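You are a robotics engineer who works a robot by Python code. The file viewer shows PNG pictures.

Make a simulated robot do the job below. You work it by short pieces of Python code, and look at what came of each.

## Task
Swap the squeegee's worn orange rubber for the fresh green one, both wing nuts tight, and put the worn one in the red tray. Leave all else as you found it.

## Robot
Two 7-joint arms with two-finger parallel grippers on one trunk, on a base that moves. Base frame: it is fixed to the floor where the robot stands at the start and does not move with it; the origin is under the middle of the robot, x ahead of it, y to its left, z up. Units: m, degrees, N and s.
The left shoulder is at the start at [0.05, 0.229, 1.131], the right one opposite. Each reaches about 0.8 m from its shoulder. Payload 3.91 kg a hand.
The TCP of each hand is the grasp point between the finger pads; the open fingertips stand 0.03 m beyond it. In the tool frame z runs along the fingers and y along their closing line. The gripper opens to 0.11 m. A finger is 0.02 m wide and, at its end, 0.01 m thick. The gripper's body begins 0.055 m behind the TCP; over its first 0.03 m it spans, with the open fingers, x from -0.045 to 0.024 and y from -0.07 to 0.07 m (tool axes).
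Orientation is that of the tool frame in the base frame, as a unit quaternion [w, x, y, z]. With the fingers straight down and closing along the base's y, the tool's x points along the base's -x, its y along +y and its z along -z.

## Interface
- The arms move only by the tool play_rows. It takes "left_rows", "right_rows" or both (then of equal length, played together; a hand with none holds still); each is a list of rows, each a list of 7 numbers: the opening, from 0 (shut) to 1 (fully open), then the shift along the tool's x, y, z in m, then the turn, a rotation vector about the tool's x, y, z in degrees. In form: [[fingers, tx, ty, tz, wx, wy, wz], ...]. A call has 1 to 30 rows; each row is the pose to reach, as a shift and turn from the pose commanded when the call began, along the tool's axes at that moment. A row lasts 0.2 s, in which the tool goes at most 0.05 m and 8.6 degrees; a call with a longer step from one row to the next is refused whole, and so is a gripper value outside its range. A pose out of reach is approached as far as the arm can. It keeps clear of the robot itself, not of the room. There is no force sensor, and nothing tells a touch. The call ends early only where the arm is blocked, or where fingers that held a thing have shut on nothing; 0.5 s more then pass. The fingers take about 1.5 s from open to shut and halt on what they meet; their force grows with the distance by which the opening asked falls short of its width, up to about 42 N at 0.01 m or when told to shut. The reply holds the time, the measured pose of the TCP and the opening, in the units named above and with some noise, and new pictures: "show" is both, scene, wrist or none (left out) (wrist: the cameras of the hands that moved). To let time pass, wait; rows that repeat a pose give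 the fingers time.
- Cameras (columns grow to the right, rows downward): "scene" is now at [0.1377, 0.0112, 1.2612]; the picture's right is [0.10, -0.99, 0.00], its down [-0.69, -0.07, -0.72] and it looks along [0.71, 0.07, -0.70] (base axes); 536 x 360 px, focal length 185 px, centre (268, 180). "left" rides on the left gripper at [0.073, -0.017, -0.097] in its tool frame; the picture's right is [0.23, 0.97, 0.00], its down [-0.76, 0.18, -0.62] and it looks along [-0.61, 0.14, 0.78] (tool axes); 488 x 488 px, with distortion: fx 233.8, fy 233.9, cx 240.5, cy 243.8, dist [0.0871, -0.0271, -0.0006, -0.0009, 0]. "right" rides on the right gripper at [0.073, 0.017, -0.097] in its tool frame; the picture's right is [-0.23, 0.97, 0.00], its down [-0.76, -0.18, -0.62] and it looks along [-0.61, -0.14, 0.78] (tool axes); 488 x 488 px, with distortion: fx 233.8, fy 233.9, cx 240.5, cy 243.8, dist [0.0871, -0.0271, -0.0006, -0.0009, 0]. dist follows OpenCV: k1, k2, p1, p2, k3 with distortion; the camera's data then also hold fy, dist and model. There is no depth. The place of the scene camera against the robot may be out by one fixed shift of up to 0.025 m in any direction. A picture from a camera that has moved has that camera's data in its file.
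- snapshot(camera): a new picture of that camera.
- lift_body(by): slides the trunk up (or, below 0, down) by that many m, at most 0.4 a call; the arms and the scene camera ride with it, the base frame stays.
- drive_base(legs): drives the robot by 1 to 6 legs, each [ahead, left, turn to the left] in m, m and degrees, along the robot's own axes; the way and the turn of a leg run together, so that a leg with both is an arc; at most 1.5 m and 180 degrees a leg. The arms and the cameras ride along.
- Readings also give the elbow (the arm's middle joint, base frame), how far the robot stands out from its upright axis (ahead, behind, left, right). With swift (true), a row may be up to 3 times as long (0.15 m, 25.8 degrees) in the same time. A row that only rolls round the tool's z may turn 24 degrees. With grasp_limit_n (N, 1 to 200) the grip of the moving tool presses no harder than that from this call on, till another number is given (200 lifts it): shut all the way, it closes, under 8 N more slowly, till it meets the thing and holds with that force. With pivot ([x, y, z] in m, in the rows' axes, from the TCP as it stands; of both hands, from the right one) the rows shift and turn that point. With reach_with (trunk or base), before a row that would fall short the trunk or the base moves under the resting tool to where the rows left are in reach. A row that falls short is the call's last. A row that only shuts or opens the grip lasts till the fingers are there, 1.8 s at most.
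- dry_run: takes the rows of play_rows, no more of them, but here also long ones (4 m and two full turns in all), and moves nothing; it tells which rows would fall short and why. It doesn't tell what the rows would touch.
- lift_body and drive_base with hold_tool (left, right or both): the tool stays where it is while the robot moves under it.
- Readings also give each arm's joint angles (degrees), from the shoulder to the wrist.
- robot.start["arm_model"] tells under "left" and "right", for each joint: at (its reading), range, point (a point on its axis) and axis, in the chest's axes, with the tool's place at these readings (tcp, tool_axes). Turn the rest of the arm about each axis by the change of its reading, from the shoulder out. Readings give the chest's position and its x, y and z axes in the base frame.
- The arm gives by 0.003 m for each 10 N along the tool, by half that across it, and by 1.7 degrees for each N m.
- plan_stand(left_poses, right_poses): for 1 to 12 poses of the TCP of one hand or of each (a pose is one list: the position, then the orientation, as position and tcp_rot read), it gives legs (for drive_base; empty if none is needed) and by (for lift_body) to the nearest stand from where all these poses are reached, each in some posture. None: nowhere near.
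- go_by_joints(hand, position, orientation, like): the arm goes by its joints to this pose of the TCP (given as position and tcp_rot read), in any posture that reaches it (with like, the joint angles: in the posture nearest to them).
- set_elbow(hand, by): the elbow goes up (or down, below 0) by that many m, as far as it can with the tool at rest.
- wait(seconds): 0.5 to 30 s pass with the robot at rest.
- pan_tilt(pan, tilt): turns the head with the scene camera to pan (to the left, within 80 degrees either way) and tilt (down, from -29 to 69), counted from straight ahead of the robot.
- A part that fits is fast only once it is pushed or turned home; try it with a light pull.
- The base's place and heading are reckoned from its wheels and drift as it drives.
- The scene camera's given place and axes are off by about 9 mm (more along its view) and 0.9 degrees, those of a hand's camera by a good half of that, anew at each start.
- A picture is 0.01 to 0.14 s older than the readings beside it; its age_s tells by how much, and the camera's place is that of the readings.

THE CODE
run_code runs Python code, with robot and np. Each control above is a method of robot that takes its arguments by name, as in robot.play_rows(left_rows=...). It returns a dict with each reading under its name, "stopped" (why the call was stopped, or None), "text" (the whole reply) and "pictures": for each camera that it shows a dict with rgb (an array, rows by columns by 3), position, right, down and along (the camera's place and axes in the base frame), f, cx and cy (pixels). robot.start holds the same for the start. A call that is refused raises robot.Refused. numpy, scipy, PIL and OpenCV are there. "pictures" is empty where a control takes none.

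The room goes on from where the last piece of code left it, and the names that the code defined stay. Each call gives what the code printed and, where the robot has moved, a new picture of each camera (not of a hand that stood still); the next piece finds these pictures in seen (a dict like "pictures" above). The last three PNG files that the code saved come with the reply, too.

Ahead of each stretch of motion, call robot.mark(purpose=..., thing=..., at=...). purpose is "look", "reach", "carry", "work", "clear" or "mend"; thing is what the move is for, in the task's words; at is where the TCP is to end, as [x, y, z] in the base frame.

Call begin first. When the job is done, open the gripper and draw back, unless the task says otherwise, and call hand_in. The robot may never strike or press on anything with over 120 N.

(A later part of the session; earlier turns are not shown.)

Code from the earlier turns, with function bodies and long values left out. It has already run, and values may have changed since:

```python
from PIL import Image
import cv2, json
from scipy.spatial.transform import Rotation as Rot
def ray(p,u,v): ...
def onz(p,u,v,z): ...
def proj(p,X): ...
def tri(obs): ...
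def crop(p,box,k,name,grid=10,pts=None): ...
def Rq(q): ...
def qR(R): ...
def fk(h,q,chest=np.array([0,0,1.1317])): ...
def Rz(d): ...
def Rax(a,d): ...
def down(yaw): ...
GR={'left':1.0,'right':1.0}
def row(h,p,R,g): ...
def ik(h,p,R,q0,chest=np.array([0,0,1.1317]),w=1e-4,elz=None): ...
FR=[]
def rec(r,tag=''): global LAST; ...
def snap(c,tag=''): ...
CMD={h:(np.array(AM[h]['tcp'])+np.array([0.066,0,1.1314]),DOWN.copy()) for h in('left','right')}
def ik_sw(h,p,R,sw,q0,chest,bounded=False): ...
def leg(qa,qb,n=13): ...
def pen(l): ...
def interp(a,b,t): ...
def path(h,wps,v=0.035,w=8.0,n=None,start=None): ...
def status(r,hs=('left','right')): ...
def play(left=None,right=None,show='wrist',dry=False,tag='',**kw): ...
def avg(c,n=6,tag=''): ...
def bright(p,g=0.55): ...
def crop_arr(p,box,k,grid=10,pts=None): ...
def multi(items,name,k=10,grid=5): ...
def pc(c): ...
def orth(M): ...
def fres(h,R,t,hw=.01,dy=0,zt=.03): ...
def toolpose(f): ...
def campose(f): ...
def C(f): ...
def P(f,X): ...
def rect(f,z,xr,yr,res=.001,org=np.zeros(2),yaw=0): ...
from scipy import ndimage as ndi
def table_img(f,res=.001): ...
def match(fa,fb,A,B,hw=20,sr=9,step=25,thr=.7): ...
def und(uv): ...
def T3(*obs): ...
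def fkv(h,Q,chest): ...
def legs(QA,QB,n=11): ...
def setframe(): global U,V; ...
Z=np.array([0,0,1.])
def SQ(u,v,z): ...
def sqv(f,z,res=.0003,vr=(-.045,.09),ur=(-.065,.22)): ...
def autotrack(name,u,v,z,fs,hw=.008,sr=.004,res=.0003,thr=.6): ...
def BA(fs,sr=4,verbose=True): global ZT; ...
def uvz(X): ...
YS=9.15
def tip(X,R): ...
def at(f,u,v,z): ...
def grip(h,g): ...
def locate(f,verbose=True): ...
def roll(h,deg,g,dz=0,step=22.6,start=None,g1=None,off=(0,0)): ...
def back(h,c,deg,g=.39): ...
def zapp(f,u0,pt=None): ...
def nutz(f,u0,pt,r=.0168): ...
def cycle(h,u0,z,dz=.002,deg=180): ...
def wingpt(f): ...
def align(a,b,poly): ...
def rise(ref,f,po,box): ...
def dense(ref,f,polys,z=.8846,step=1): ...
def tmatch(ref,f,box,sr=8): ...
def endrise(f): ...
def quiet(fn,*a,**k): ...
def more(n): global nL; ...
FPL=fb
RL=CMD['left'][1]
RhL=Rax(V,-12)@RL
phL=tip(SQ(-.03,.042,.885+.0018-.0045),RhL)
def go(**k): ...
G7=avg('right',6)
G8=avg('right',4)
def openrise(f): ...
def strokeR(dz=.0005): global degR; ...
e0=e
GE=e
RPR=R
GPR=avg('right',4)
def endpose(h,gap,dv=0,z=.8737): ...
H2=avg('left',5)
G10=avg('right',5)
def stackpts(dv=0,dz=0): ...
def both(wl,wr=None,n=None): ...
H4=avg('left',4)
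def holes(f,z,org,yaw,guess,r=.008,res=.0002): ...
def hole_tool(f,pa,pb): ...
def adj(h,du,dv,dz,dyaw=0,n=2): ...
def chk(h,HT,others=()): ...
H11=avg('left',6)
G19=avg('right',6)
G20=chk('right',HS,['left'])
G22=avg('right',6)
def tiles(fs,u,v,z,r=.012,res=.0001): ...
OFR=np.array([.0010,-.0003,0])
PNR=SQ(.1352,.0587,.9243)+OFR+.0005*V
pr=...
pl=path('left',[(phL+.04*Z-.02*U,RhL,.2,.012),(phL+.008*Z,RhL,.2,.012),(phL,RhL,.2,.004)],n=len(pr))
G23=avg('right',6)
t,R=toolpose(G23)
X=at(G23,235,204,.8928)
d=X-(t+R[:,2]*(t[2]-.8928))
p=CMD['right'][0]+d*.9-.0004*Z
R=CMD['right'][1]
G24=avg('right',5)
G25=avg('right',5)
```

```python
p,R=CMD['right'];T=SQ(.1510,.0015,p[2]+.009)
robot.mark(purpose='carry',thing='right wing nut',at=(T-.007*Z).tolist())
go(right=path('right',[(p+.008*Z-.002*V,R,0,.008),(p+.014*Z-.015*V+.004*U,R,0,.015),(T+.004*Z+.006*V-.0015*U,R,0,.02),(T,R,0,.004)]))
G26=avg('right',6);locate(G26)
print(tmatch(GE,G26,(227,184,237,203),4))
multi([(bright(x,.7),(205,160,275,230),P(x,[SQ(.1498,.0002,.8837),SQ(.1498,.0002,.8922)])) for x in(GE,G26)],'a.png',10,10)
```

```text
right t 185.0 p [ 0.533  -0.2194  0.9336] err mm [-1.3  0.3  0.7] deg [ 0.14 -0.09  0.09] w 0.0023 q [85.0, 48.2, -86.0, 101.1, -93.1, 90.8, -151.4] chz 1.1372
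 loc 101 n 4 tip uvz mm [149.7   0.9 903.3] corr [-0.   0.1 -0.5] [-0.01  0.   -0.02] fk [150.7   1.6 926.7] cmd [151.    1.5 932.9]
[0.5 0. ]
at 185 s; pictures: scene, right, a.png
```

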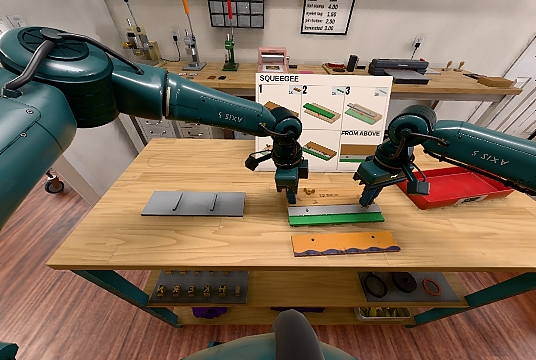

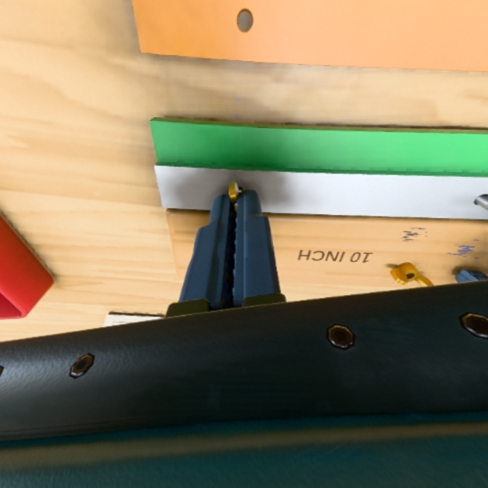

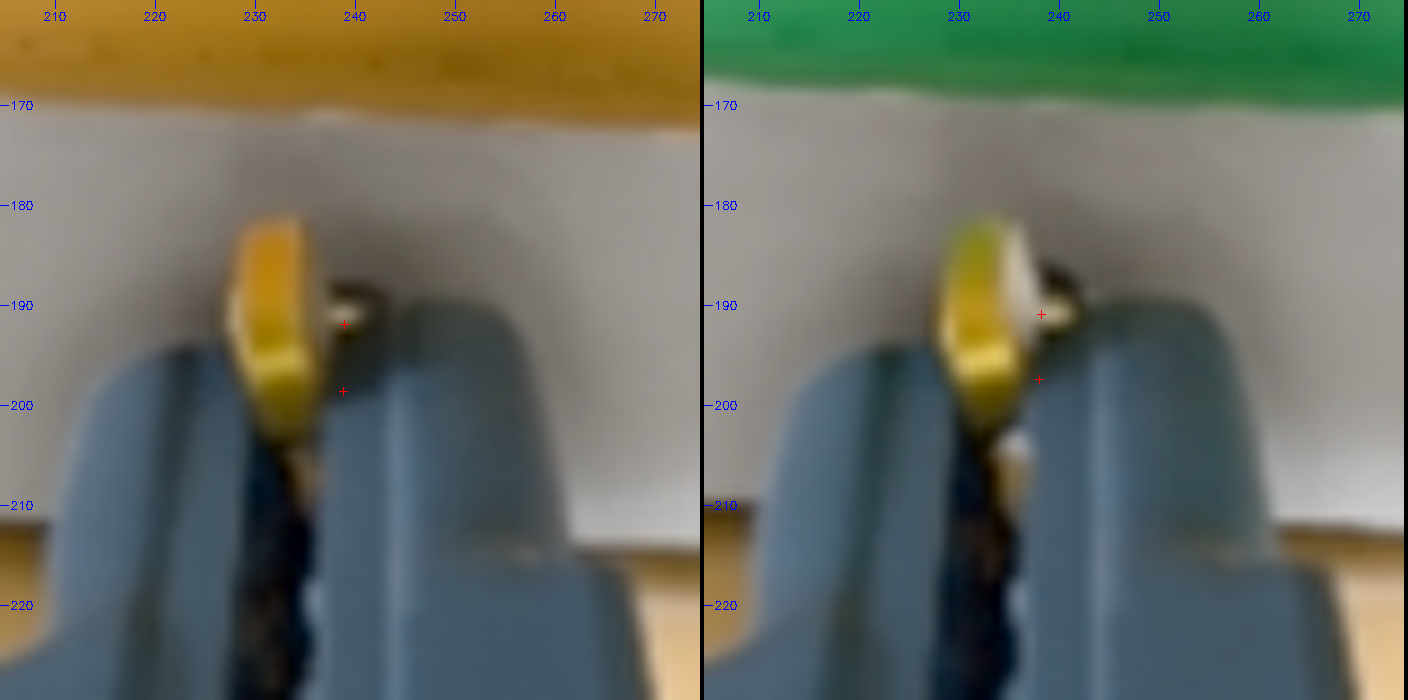

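```python
def edges(f,us,z=.8837):
    out=[]
    for u in us:
        vs=np.arange(-.02,.02,.00005);X=np.array([[SQ(u+du,v,z) for v in vs] for du in np.linspace(-.003,.003,13)])
        uv=P(f,X).astype(np.float32);a=cv2.remap(f['rgb'].astype(np.float32),uv[...,0],uv[...,1],cv2.INTER_CUBIC).mean(0)
        y=a@[.3,.59,.11];g=np.abs(ndi.gaussian_filter1d(y,6,order=1))
        i=60+g[60:180].argmax();j=620+g[620:740].argmax();out.append((round(vs[i]*1e3,2),round(vs[j]*1e3,2)))
    return out
for f in (G8,e0,GE,GPR,G24,G26,FR[62]): print(f['id'],(uvz(f['fix'][0])*1e3).round(1),edges(f,(.09,.115,.185,.193)))
Image.fromarray(np.vstack([sqv(f,.8837,.0002,vr=(-.03,.06),ur=(0,.21)) for f in(e0,G26)])).save('b.png')
```

```text
47 [149.9   0.9 924.8] [(np.float64(-13.1), np.float64(14.8)), (np.float64(-13.0), np.float64(14.95)), (np.float64(-12.65), np.float64(15.3)), (np.float64(-12.45), np.float64(15.4))]
61 [150.3   1.5 926.7] [(np.float64(-13.1), np.float64(14.9)), (np.float64(-12.7), np.float64(15.3)), (np.float64(-11.8), np.float64(16.1)), (np.float64(-11.7), np.float64(16.15))]
63 [150.1   1.8 930. ] [(np.float64(-13.3), np.float64(14.65)), (np.float64(-13.1), np.float64(14.75)), (np.float64(-12.55), np.float64(15.15)), (np.float64(-12.55), np.float64(15.2))]
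65 [134.5  57.9 924.4] [(np.float64(-13.7), np.float64(14.3)), (np.float64(-13.65), np.float64(14.35)), (np.float64(-13.55), np.float64(14.3)), (np.float64(-13.5), np.float64(14.3))]
99 [136.   57.7 924.5] [(np.float64(-14.05), np.float64(14.0)), (np.float64(-13.95), np.float64(14.1)), (np.float64(-13.6), np.float64(14.25)), (np.float64(-13.6), np.float64(14.3))]
101 [149.8   0.9 933.3] [(np.float64(-13.65), np.float64(14.3)), (np.float64(-13.55), np.float64(14.4)), (np.float64(-13.35), np.float64(14.7)), (np.float64(-13.3), np.float64(14.55))]
62 [149.7  -0.  926.8] [(np.float64(-14.3), np.float64(13.9)), (np.float64(-13.75), np.float64(13.85)), (np.float64(-11.95), np.float64(13.7)), (np.float64(-13.35), np.float64(13.6))]
at 185 s; pictures: b.png
```

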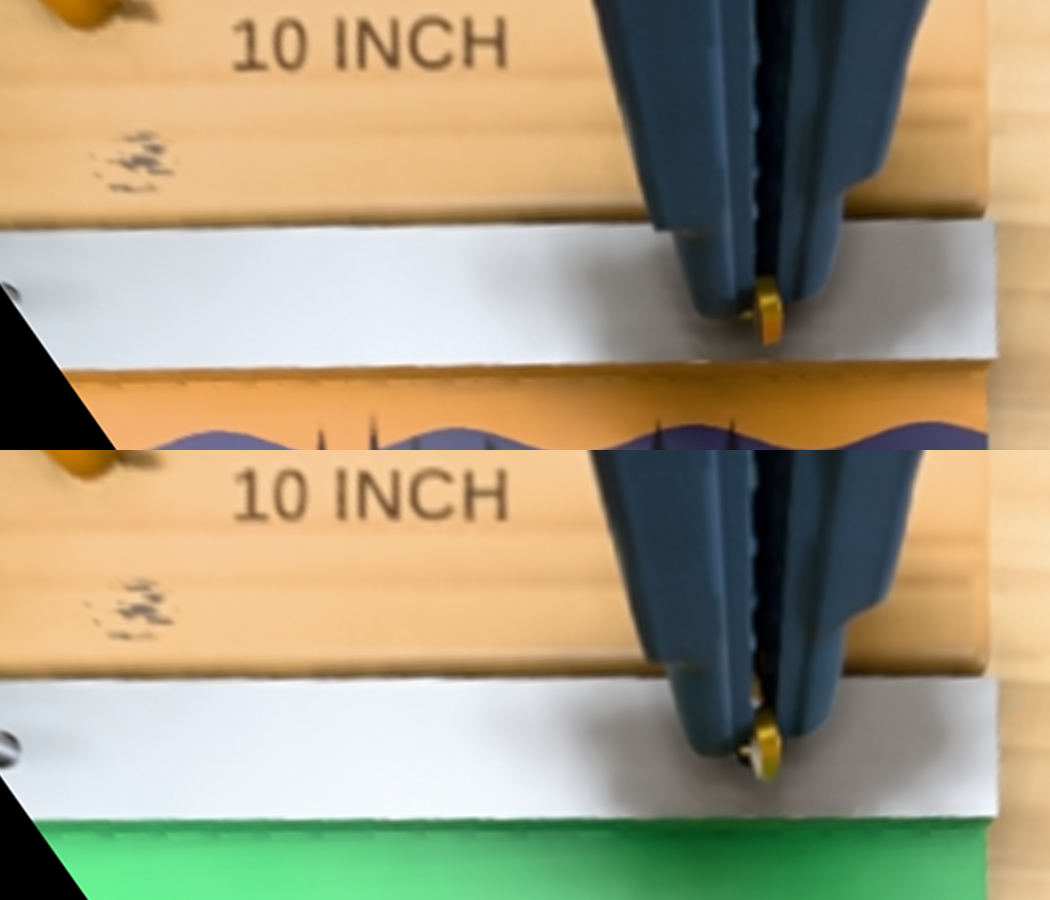

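```python
p,R=CMD['right'];p=p+(.2*U-.9*V)*1e-3
go(right=[(p-.0008*Z,R,0),(p-.0026*Z,R,0),(p-.0048*Z,R,0)])
G27=avg('right',6);locate(G27);print(tmatch(G26,G27,(227,184,237,203),4),edges(G27,(.115,.185)),G27['position']-G26['position'])
multi([(bright(x,.7),(205,160,275,230),P(x,[SQ(.1498,.0002,.8837),SQ(.1498,.0002,.8922)])) for x in(G26,G27)],'a.png',10,10)
```

```text
right t 185.9 p [ 0.5339 -0.2206  0.9288] err mm [ 0.5 -0.5  0.7] deg [-0.02  0.11  0.09] w 0.0023 q [84.6, 48.2, -86.2, 101.1, -93.4, 90.5, -151.5] chz 1.1372
 loc 102 n 4 tip uvz mm [149.7   0.3 899.2] corr [-0.9  1.4  0.6] [ 0.02  0.   -0.  ] fk [150.8   1.  922.7] cmd [151.2   0.6 928.1]
[0.1 0. ] [(np.float64(-13.35), np.float64(14.5)), (np.float64(-13.05), np.float64(14.85))] [ 0.0002 -0.0013 -0.0054]
at 186 s; pictures: scene, right, a.png
```

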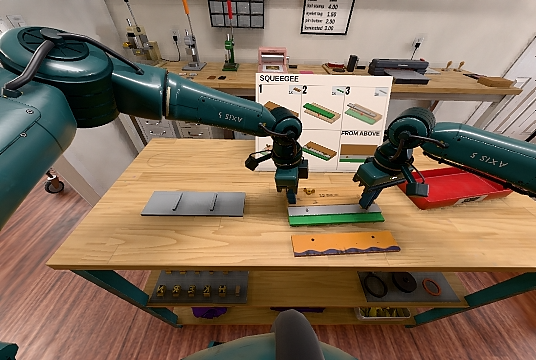

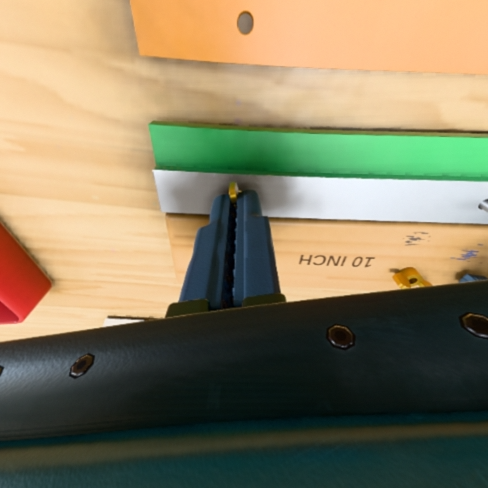

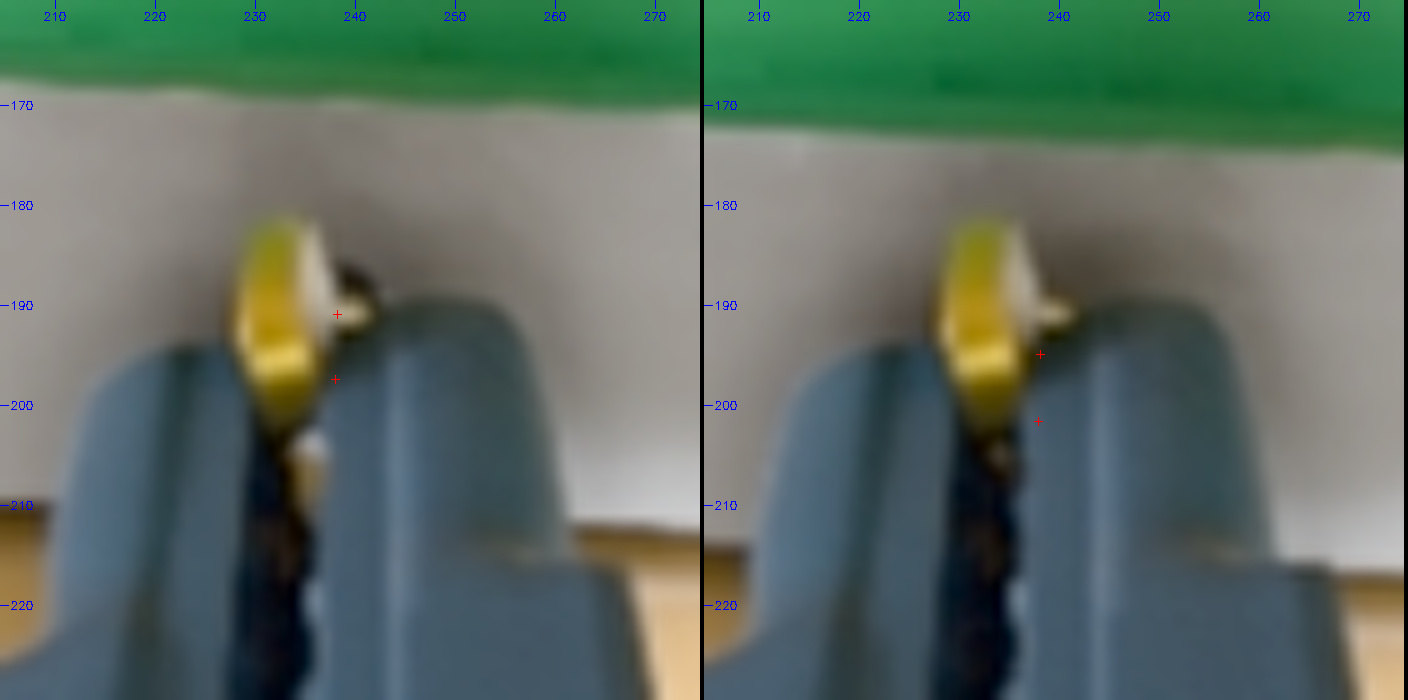

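```python
_row=row
def rows_of(h,L):
    out=[];prev=np.zeros(3)
    for x in L:
        r=_row(h,*x);v=np.array(r[4:]);n=np.linalg.norm(v)
        if n>1e-6:
            v2=v*(n-360)/n
            if np.linalg.norm(v2-prev)<np.linalg.norm(v-prev): v=v2
        prev=v;out.append(r[:4]+[float(k) for k in v])
    return out
def play(left=None,right=None,show=None,dry=False,tag='',**kw):
    a={};hs=[h for h,x in(('left',left),('right',right)) if x]
    D={'left':left,'right':right};N=max(len(D[h]) for h in hs)
    for h in hs:
        D[h]=list(D[h])+[D[h][-1]]*(N-len(D[h]));a[h+'_rows']=rows_of(h,D[h])
    if dry:
        t=robot.dry_run(**a)['text'];print('dry',N,t);return t
    if show: a['show']=show
    r=robot.play_rows(**a,**kw)
    for h in hs:
        CMD[h]=(D[h][-1][0].copy(),D[h][-1][1].copy());GR[h]=D[h][-1][2]
    ids=rec(r,tag);status(r,hs)
    if r['stopped']: print(r['text']);raise RuntimeError('stopped')
    return r
p,R=CMD['right'];st=(p-.0027*Z,R,0)
robot.mark(purpose='work',thing='right wing nut',at=st[0].tolist())
go(right=[st]+roll('right',-300,0,dz=-.0009,start=st,off=(-.0005,0)));inR=300
G28=avg('right',5);locate(G28)
play(right=grip('right',.39))
G29=avg('right',5);locate(G29)
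multi([(bright(x,.7),(205,165,275,245),P(x,[SQ(.1498,.0002,z) for z in(.8837,.8917,.8957)])) for x in(G28,G29)],'a.png',10,10)
```

```text
right t 189.4 p [ 0.5334 -0.2202  0.9262] err mm [-0.4  0.2  1.7] deg [-0.24  0.09 -0.15] w 0.0023 q [79.8, 47.8, -79.9, 101.1, -96.3, 93.9, 148.6] chz 1.1348
 loc 103 n 1 tip uvz mm [150.3   0.7 896.8] corr [0.7 1.  0. ] [ 0. -0.  0.] fk [151.6   1.3 922.5] cmd [151.6   1.  924.5]
right t 190.2 p [ 0.5332 -0.2195  0.9245] err mm [-0.6  0.9  0. ] deg [-0.25 -0.07 -0.15] w 0.0423 q [79.6, 47.8, -80.0, 101.2, -96.6, 93.7, 148.6] chz 1.1347
 loc 104 n 2 tip uvz mm [149.5   0.9 894.7] corr [0.  1.1 0. ] [ 0. -0.  0.] fk [151.4   1.1 920.6] cmd [151.6   1.  924.5]
at 190 s; pictures: scene, right, a.png
```

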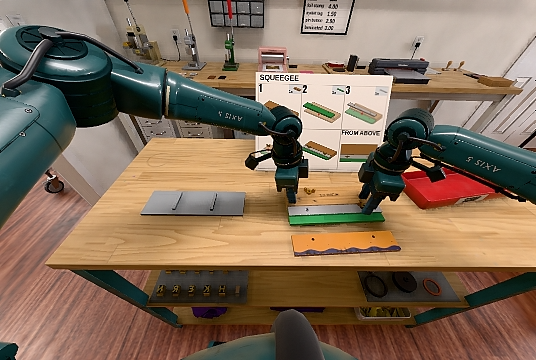

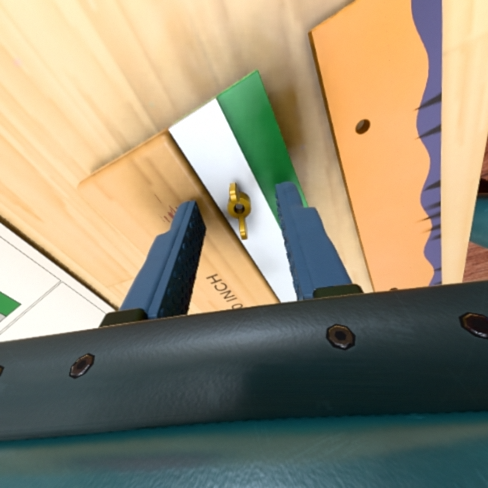

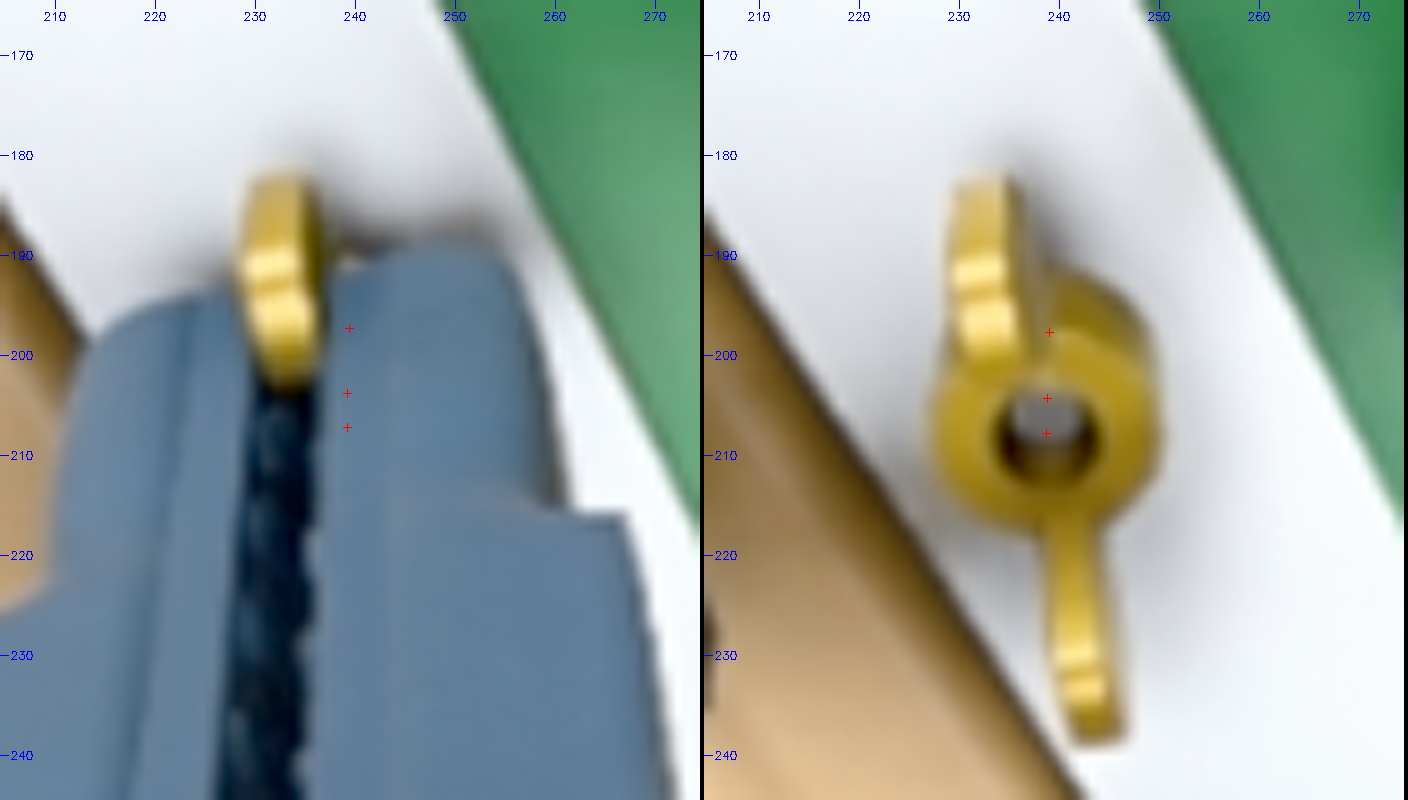

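```python
CEN={'right':SQ(.1508,.0011,0),'left':SQ(0,.0003,0)};IN={'right':300,'left':0};U0={'right':.15,'left':0}
def zgr(h): return .9235+max(0,.004-IN[h]/360e3)
def back2(h,deg=180):
    c=CEN[h]+Z*zgr(h);L=back(h,c,deg)
    if GR[h]==.39: L=L[1:]
    quiet(play,**{h:L});f=avg(h,4);quiet(locate,f);return f
def turn_in(h,deg,**kw):
    L=(grip(h,0) if GR[h]>0 else [])+roll(h,-deg,0,dz=-deg/360e3,step=kw.pop('step',22.6))
    r=quiet(play,**{h:L},**kw);IN[h]+=deg;e=avg(h,3);t,R=toolpose(e)
    print(' in',IN[h],'w',e['w'],'lag mm',((t-CMD[h][0])*1e3).round(1),'yaw lag',np.degrees(Rot.from_matrix(R@CMD[h][1].T).as_rotvec()[2]).round(2),'q7',e['q'][6]);return e
OP=[back2('right')]
for k in range(4):
    e=turn_in('right',180)
    if not .0015<e['w']<.0033: break
    OP.append(back2('right'));print('   open tip',(uvz(OP[-1]['fix'][0])*1e3).round(1))
multi([(bright(x,.7),(222,172,256,242),P(x,[SQ(.1498,.0002,z) for z in(.8917,.8957)])) for x in OP+[G7]],'a.png',7,10)
```

```text
in 480 w 0.0023 lag mm [-0.6 -0.3  1.1] yaw lag -0.29 q7 148.7
   open tip [149.3  -0.3 926.4]
 in 660 w 0.0022 lag mm [-0.2 -0.2  0.1] yaw lag -0.3 q7 148.5
   open tip [150.8  -0.4 925.9]
 in 840 w 0.0025 lag mm [-1.2 -0.4  1.3] yaw lag -0.36 q7 148.8
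   open tip [151.5   0.9 924.7]
 in 1020 w 0.0024 lag mm [-0.6  0.1  0.5] yaw lag -0.21 q7 148.8
   open tip [150.3   0.6 925. ]
at 215 s; pictures: scene, right, a.png
```

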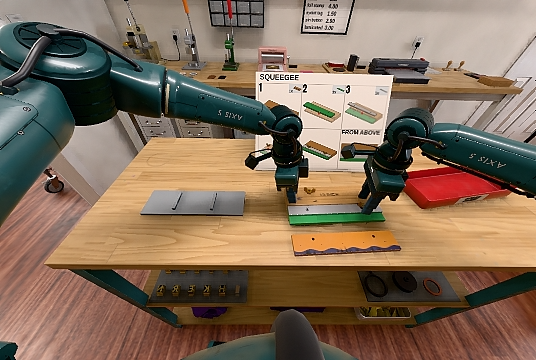

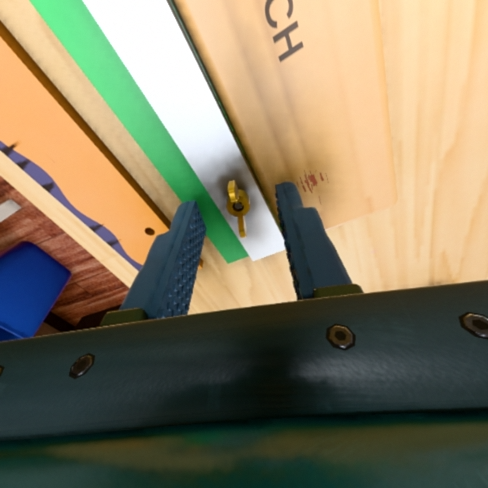

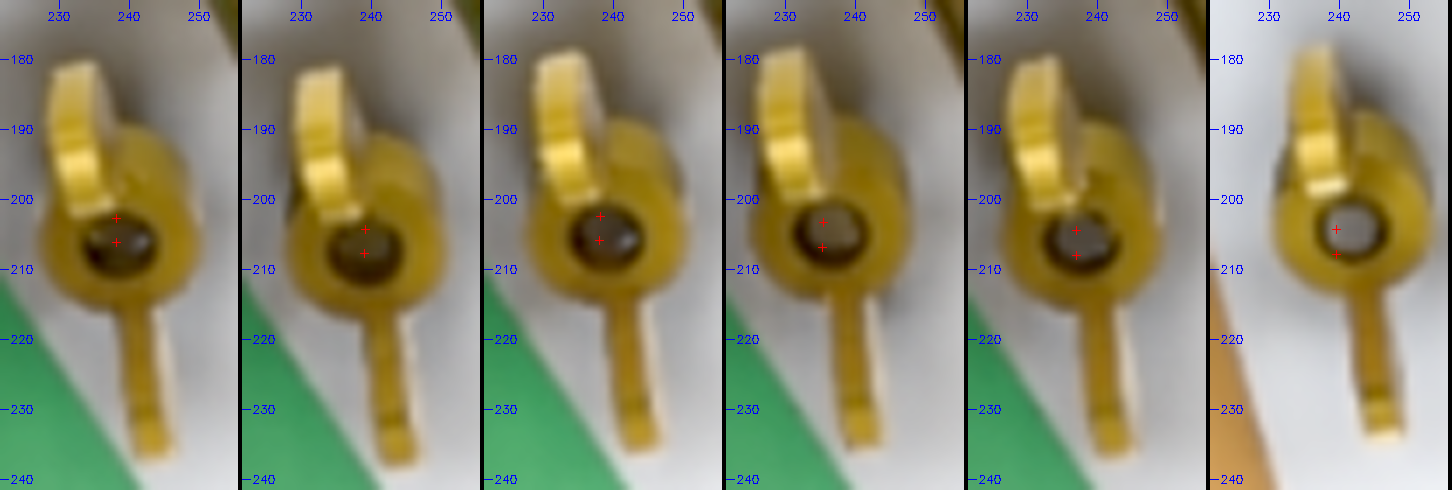

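```python
def lagof(e):
    t,R=toolpose(e);return np.degrees(Rot.from_matrix(R@e['cmd'][1].T).as_rotvec()[2])
e=turn_in('right',180)
if e['w']<.0033 and lagof(e)<.3:
    OP.append(back2('right'))
    for d in (45,22.5,22.5,22.5,22.5,22.5,22.5):
        e=turn_in('right',d)
        if e['w']>.0033 or lagof(e)>.35: break
multi([(bright(x,.7),(215,172,262,242)) for x in OP[-2:]+[e]],'a.png',9,10)
```

```text
in 1200 w 0.0024 lag mm [-0.2  0.1 -0.1] yaw lag 0.04 q7 148.1
 in 1245 w 0.0025 lag mm [-1.1 -0.2  1.4] yaw lag -0.12 q7 13.6
 in 1267.5 w 0.0025 lag mm [-0.8 -0.1  1.2] yaw lag -0.28 q7 36.5
 in 1290.0 w 0.0025 lag mm [-0.8  0.5  1.9] yaw lag 0.13 q7 58.6
 in 1312.5 w 0.0025 lag mm [-2.   0.3  1.4] yaw lag -0.05 q7 81.3
 in 1335.0 w 0.0025 lag mm [-1.5  0.3  1.4] yaw lag 0.08 q7 103.7
 in 1357.5 w 0.0025 lag mm [-1.5  0.3  1.3] yaw lag 0.18 q7 126.0
 in 1380.0 w 0.0025 lag mm [-1.1  1.3  1.1] yaw lag -0.09 q7 148.7
at 227 s; pictures: scene, right, a.png
```

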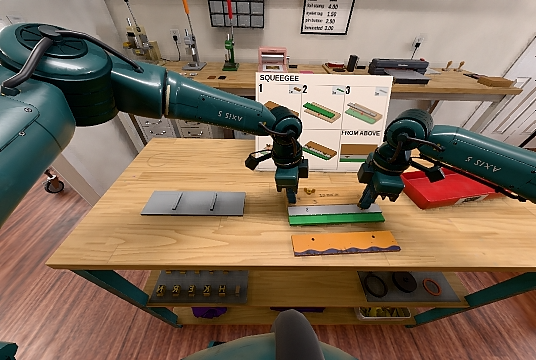

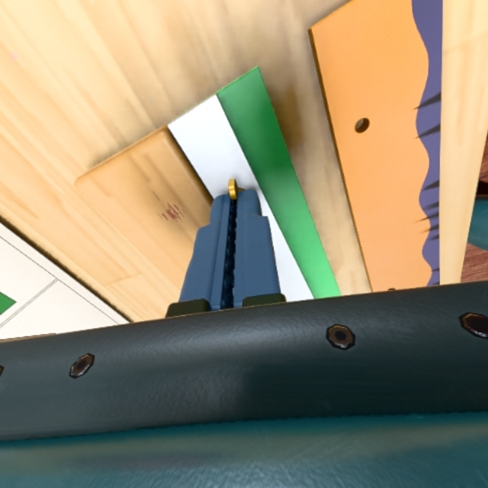

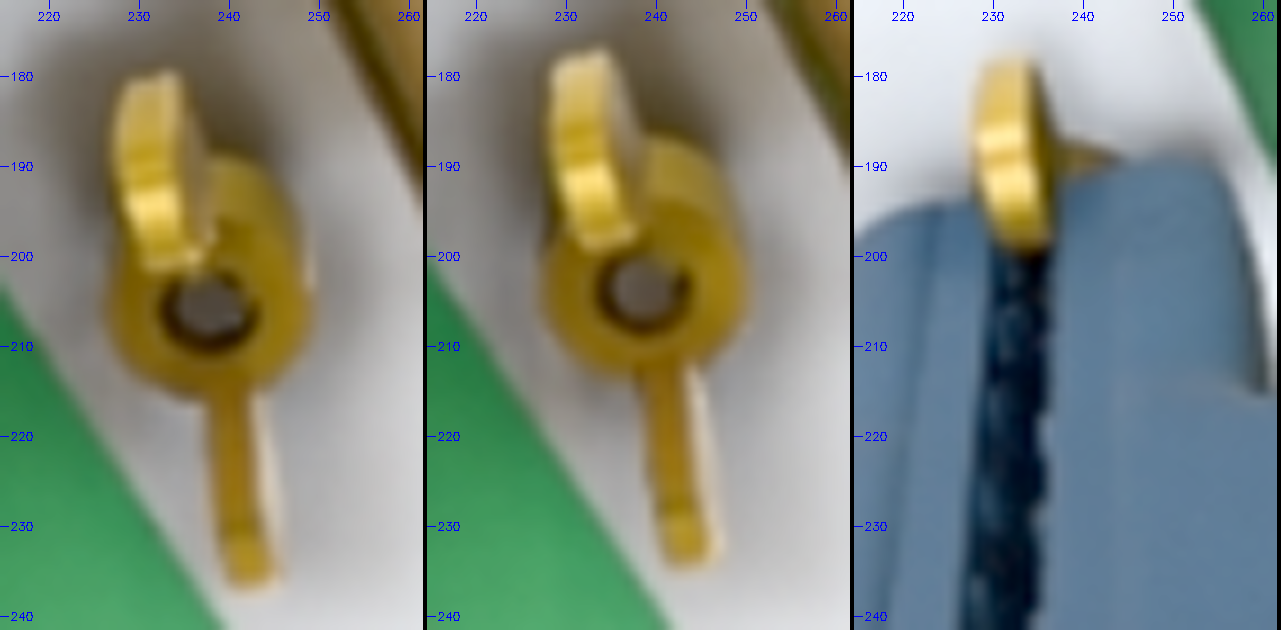

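```python
def zgr(h): return .9228+max(0,.004-IN[h]/360e3)
OP.append(back2('right'))
for d in (60,15,22.5,22.5,22.5,22.5,15):
    e=turn_in('right',d)
    if e['w']>.0033 or lagof(e)>.45: break
multi([(bright(x,.7),(215,172,262,242)) for x in [G7,OP[-1],e]],'a.png',9,10)
```

```text
in 1440.0 w 0.0024 lag mm [-1.   0.1 -0.1] yaw lag 0.05 q7 28.7
 in 1455.0 w 0.0024 lag mm [-0.5  0.5  0.3] yaw lag 0.39 q7 43.3
 in 1477.5 w 0.0023 lag mm [-1.   0.3  0.7] yaw lag 0.69 q7 65.5
at 233 s; pictures: scene, right, a.png
```

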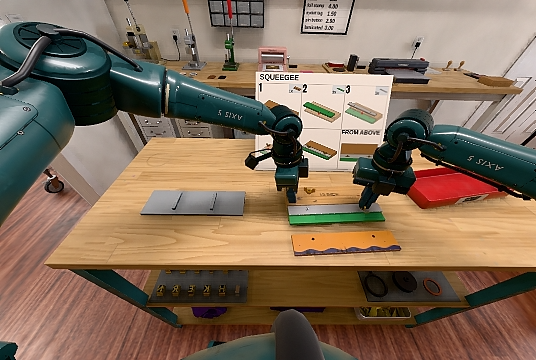

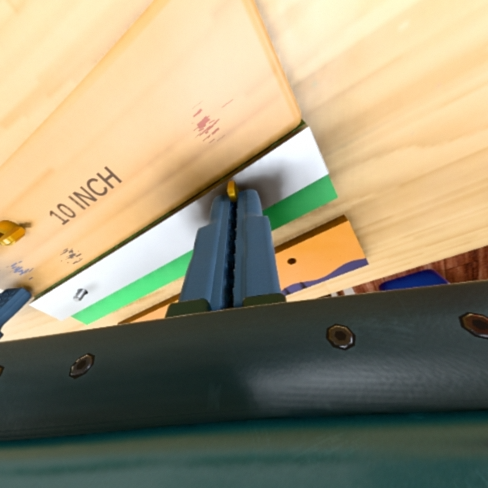

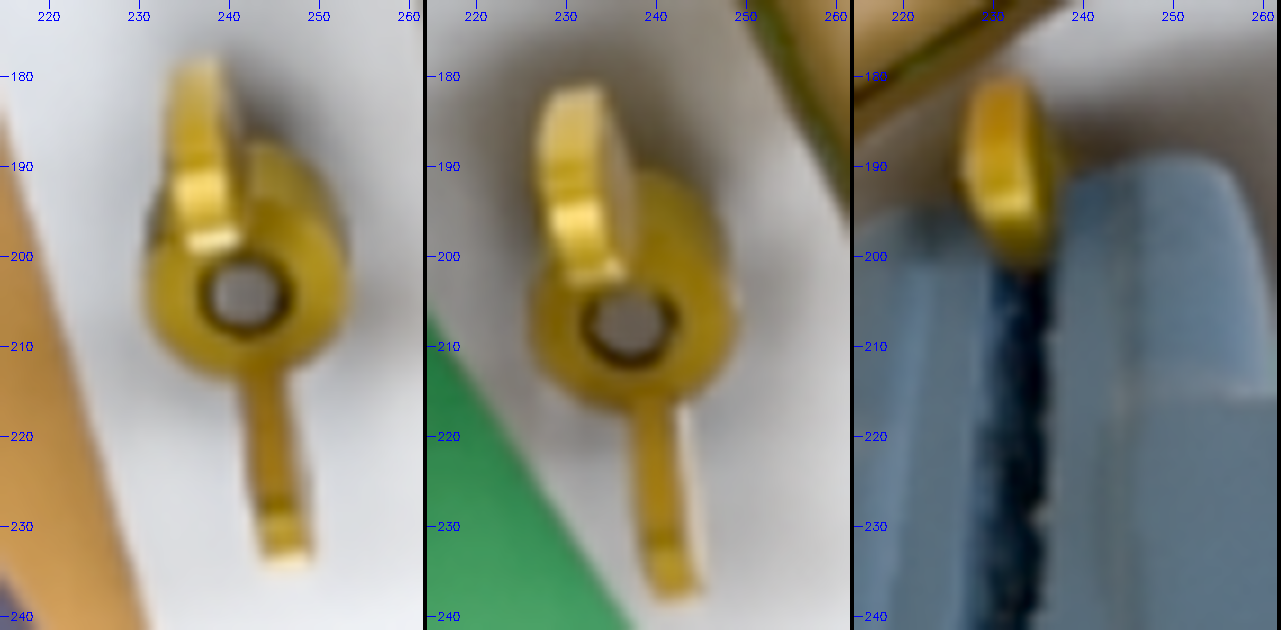

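```python
ES=[e]
for d in (12,10,10):
    e=turn_in('right',d);ES.append(e)
    if e['w']>.0033 or lagof(e)>1.15: break
multi([(bright(x,.7),(215,172,262,222)) for x in ES],'a.png',8,10)
```

```text
in 1489.5 w 0.0027 lag mm [0.  0.3 0. ] yaw lag 1.1 q7 77.1
 in 1499.5 w 0.003 lag mm [-0.2  0.5  0.6] yaw lag 1.3 q7 86.8
at 234 s; pictures: scene, right, a.png
```

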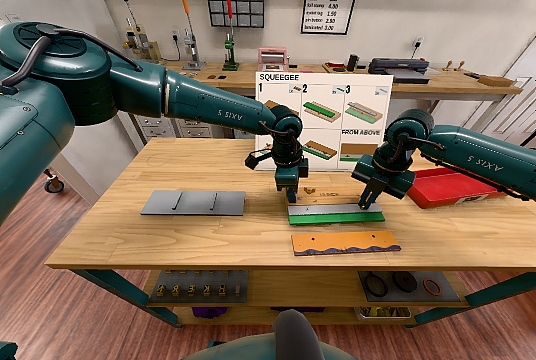

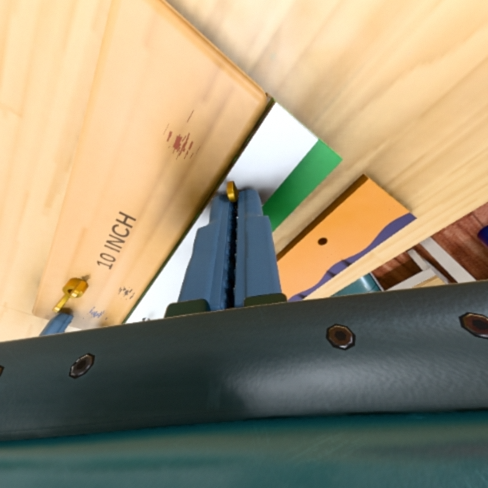

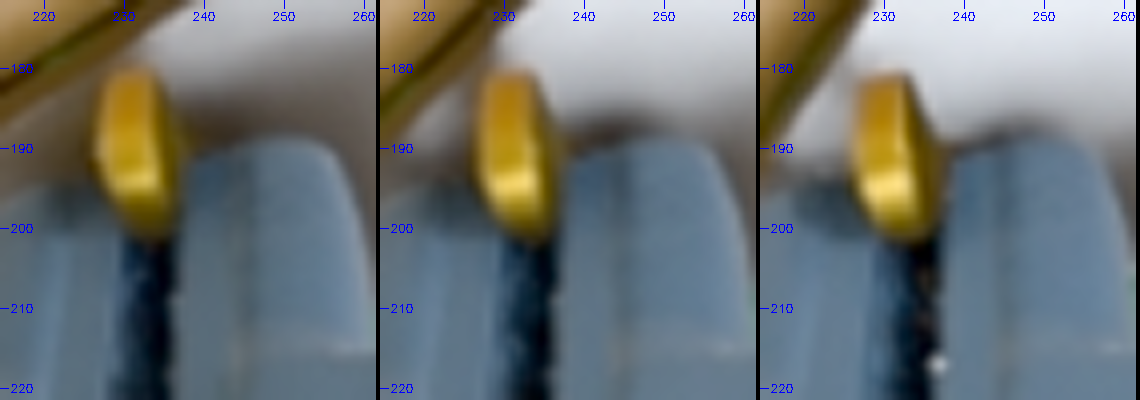

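```python
e=turn_in('right',8);ES.append(e)
multi([(bright(x,.7),(215,172,262,222)) for x in ES],'a.png',8,10)
for x in ES: locate(x)
```

```text
in 1507.5 w 0.0037 lag mm [-0.6  0.5  0.7] yaw lag 1.54 q7 94.5
 loc 126 n 5 tip uvz mm [149.8   0.1 894.3] corr [-0.3  0.5  0.9] [ 0.   -0.03  0.49] fk [150.5   1.1 919.9] cmd [150.8   1.1 922.7]
 loc 127 n 6 tip uvz mm [149.8   0.  894.2] corr [-1.3  0.7  1.5] [ 0.   -0.03  1.03] fk [150.4   0.9 919.9] cmd [150.8   1.1 922.7]
 loc 128 n 6 tip uvz mm [149.8   0.2 894.1] corr [-0.9  0.3  0.8] [-0.02 -0.03  0.18] fk [150.6   1.4 920.2] cmd [150.8   1.1 922.6]
 loc 129 n 5 tip uvz mm [149.7   0.1 893.8] corr [-0.5  0.6  0.5] [-0.02 -0.02  0.66] fk [149.9   0.7 919.9] cmd [150.8   1.1 922.6]
at 235 s; pictures: scene, right, a.png
```

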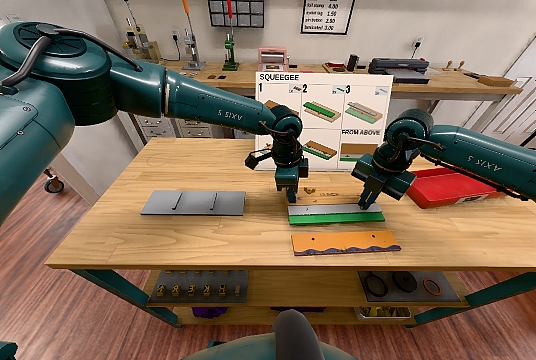

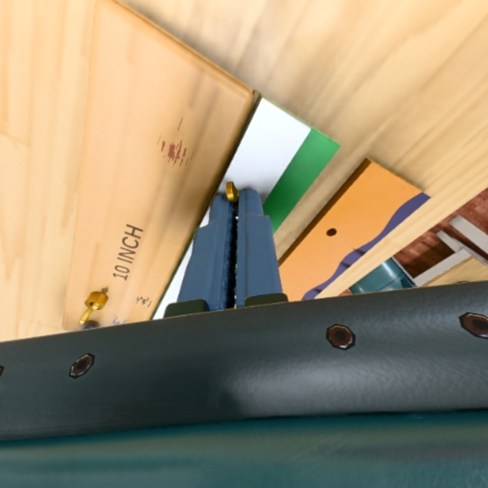

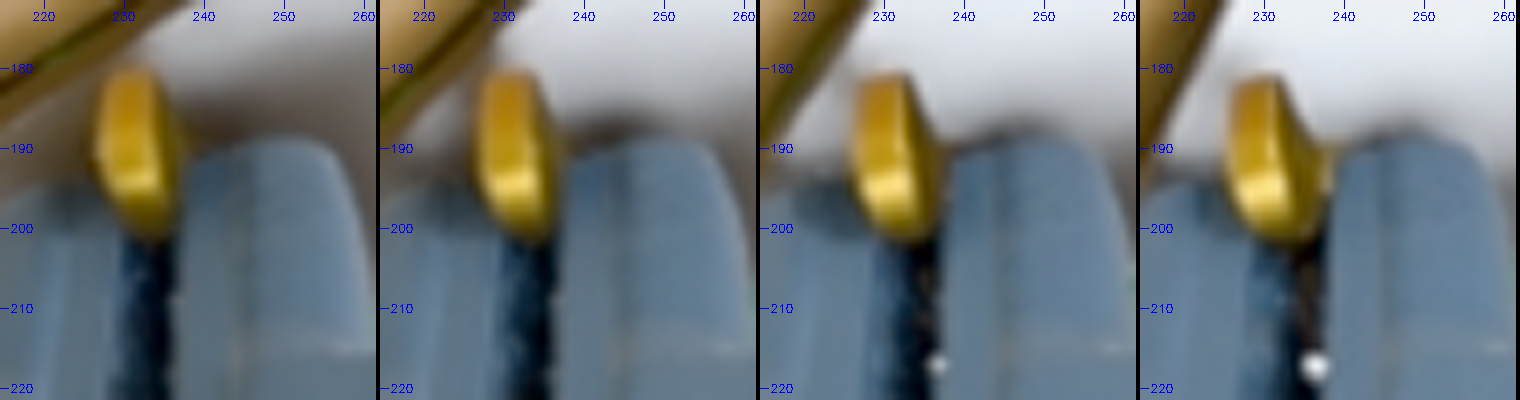

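```python
robot.mark(purpose='clear',thing='right wing nut',at=CMD['right'][0].tolist())
play(right=grip('right',.22));GT=avg('right',4);locate(GT)
RhR=Rax(V,12)@down(YS-270);phR=tip(SQ(.18,.044,.885+.0018-.0048),RhR)
PNL=SQ(.0183,.0598,.9243)+.0004*U
robot.mark(purpose='reach',thing='left wing nut',at=PNL.tolist())
p,R=CMD['right']
pr=path('right',[(p+.016*Z,R,.22,.016),(phR+.026*Z,RhR,.2),(phR+.008*Z,RhR,.2,.018),(phR,RhR,.2,.004)],w=8.4)
p,R=CMD['left']
pl=path('left',[(p+.028*Z+.004*U,R,.2,.014),(PNL+.016*Z,RL,.22,.016),(PNL,RL,.22,.006)],n=len(pr))
go(left=pl,right=pr)
H15=avg('left',6);locate(H15)
t,R=toolpose(H15)
multi([(bright(H15,.7),(208,165,278,245),P(H15,[SQ(.0183,.0598,.8928),t+R[:,2]*(t[2]-.8928)])),(bright(GT,.7),(205,165,275,245))],'a.png',10,10)
```

```text
right t 235.1 p [ 0.5337 -0.2179  0.9228] err mm [-0.2  1.7  0.2] deg [-0.11  0.04  0.17] w 0.0245 q [81.1, 47.8, -82.0, 101.0, -95.7, 92.6, 95.9] chz 1.1336
 loc 130 n 4 tip uvz mm [149.7   1.2 894.3] corr [ 0.4 -0.7  1.8] [ 0.04 -0.01  0.23] fk [150.8   1.9 920.3] cmd [150.8   1.1 922.6]
left t 237.3 p [ 0.5732 -0.0805  0.9229] err mm [ 2.4 -0.6 -1.4] deg [ 0.09  0.24 -0.31] w 0.0231 q [102.1, -8.9, -116.4, 58.4, -64.0, 73.5, 144.6] chz 1.1352
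right t 237.3 p [ 0.5834 -0.2491  0.9152] err mm [ 1.5 -1.3  3.9] deg [ 0.31 -0.22  0.12] w 0.0216 q [77.7, 48.0, -77.9, 84.6, -87.4, 86.5, 116.2] chz 1.1352
 loc 131 n 4 tip uvz mm [ 18.8  59.7 893.9] corr [-2.   0.8  0.8] [-0.    0.    0.22] fk [ 19.1  61.3 918.3] cmd [ 18.7  59.8 924.3]
at 237 s; pictures: scene, right, left, a.png
```

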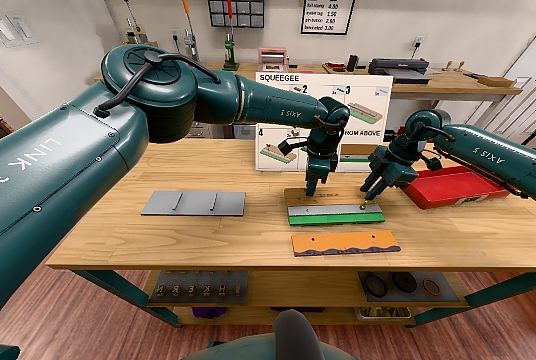

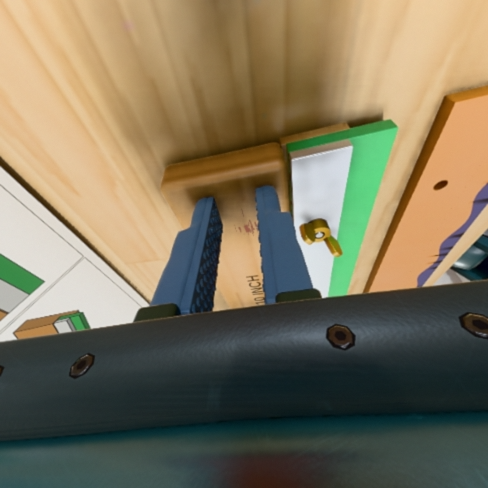

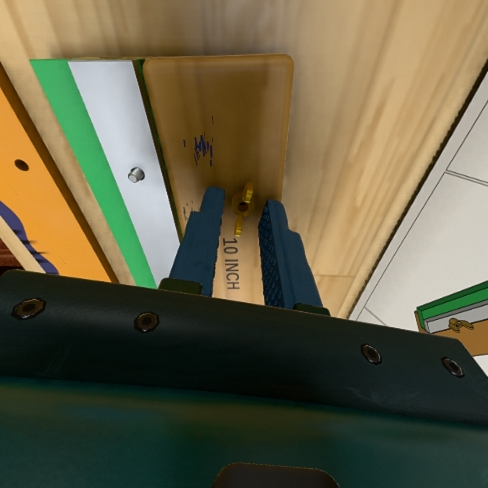

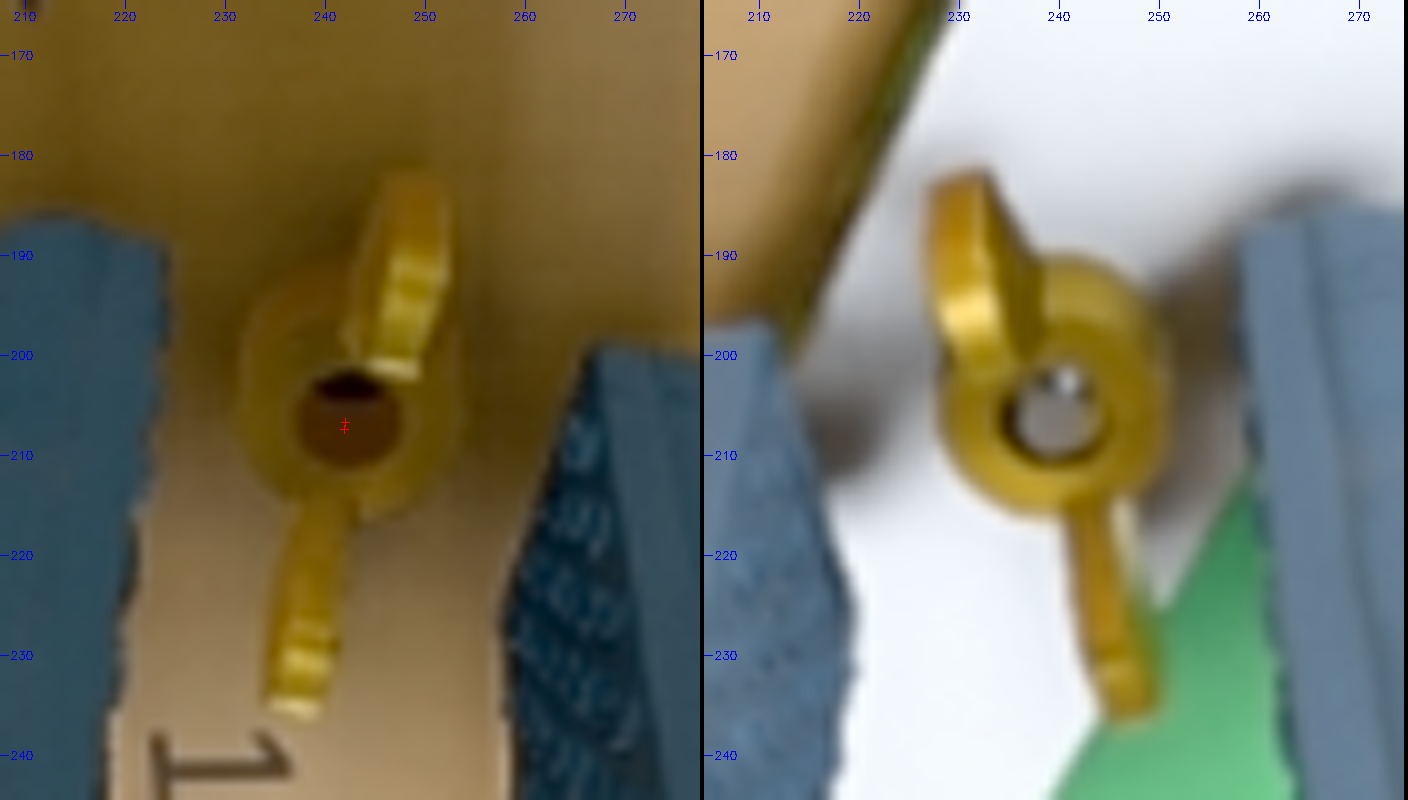

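```python
play(left=grip('left',0));H16=avg('left',4);assert .0015<H16['w']<.0035
p,R=CMD['left'];T=SQ(.0005,.0005,p[2]+.009)
robot.mark(purpose='carry',thing='left wing nut',at=(T-.007*Z).tolist())
go(left=path('left',[(p+.008*Z-.002*V,R,0,.008),(p+.014*Z-.015*V-.004*U,R,0,.015),(T+.004*Z+.006*V+.0015*U,R,0,.02),(T,R,0,.004)]))
H17=avg('left',6);locate(H17);endrise(H17)
print(edges(H17,(-.04,-.025)),edges(H15,(-.04,-.025,.03)),edges(FR[31],(-.04,-.025)),edges(FPL,(-.04,-.025)))
multi([(bright(x,.7),(210,160,280,230),P(x,[SQ(0,.0002,.8837),SQ(0,.0002,.8922)])) for x in(FR[41],H17)],'a.png',10,10)
```

```text
left t 238.1 p [ 0.5733 -0.0801  0.9233] err mm [ 2.5 -0.2 -1. ] deg [ 0.01  0.16 -0.15] w 0.0024 q [102.2, -8.8, -116.4, 58.6, -64.0, 73.5, 144.7] chz 1.1351
left t 239.7 p [ 0.51   -0.0709  0.9321] err mm [ 0.6  0.4 -1.2] deg [ 0.01  0.16 -0.15] w 0.0024 q [108.3, -3.3, -116.1, 78.9, -65.1, 68.7, 157.1] chz 1.1351
 loc 133 n 4 tip uvz mm [  0.6   1.3 903.2] corr [ 0.2 -0.   0.8] [-0.03 -0.01  0.16] fk [  0.7   1.8 927.7] cmd [  0.5   0.5 933.3]
133 rise 9.55 wing shift [ 0.3 -2. ] tip [  0.6   1.2 904.2] cmd 0.9033
[(np.float64(-14.75), np.float64(13.35)), (np.float64(-14.65), np.float64(13.4))] [(np.float64(-14.25), np.float64(13.6)), (np.float64(-14.2), np.float64(13.6)), (np.float64(-14.3), np.float64(13.6))] [(np.float64(-16.85), np.float64(13.8)), (np.float64(-17.0), np.float64(13.9))] [(np.float64(-13.9), np.float64(13.9)), (np.float64(-13.9), np.float64(13.9))]
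at 240 s; pictures: scene, left, a.png
```

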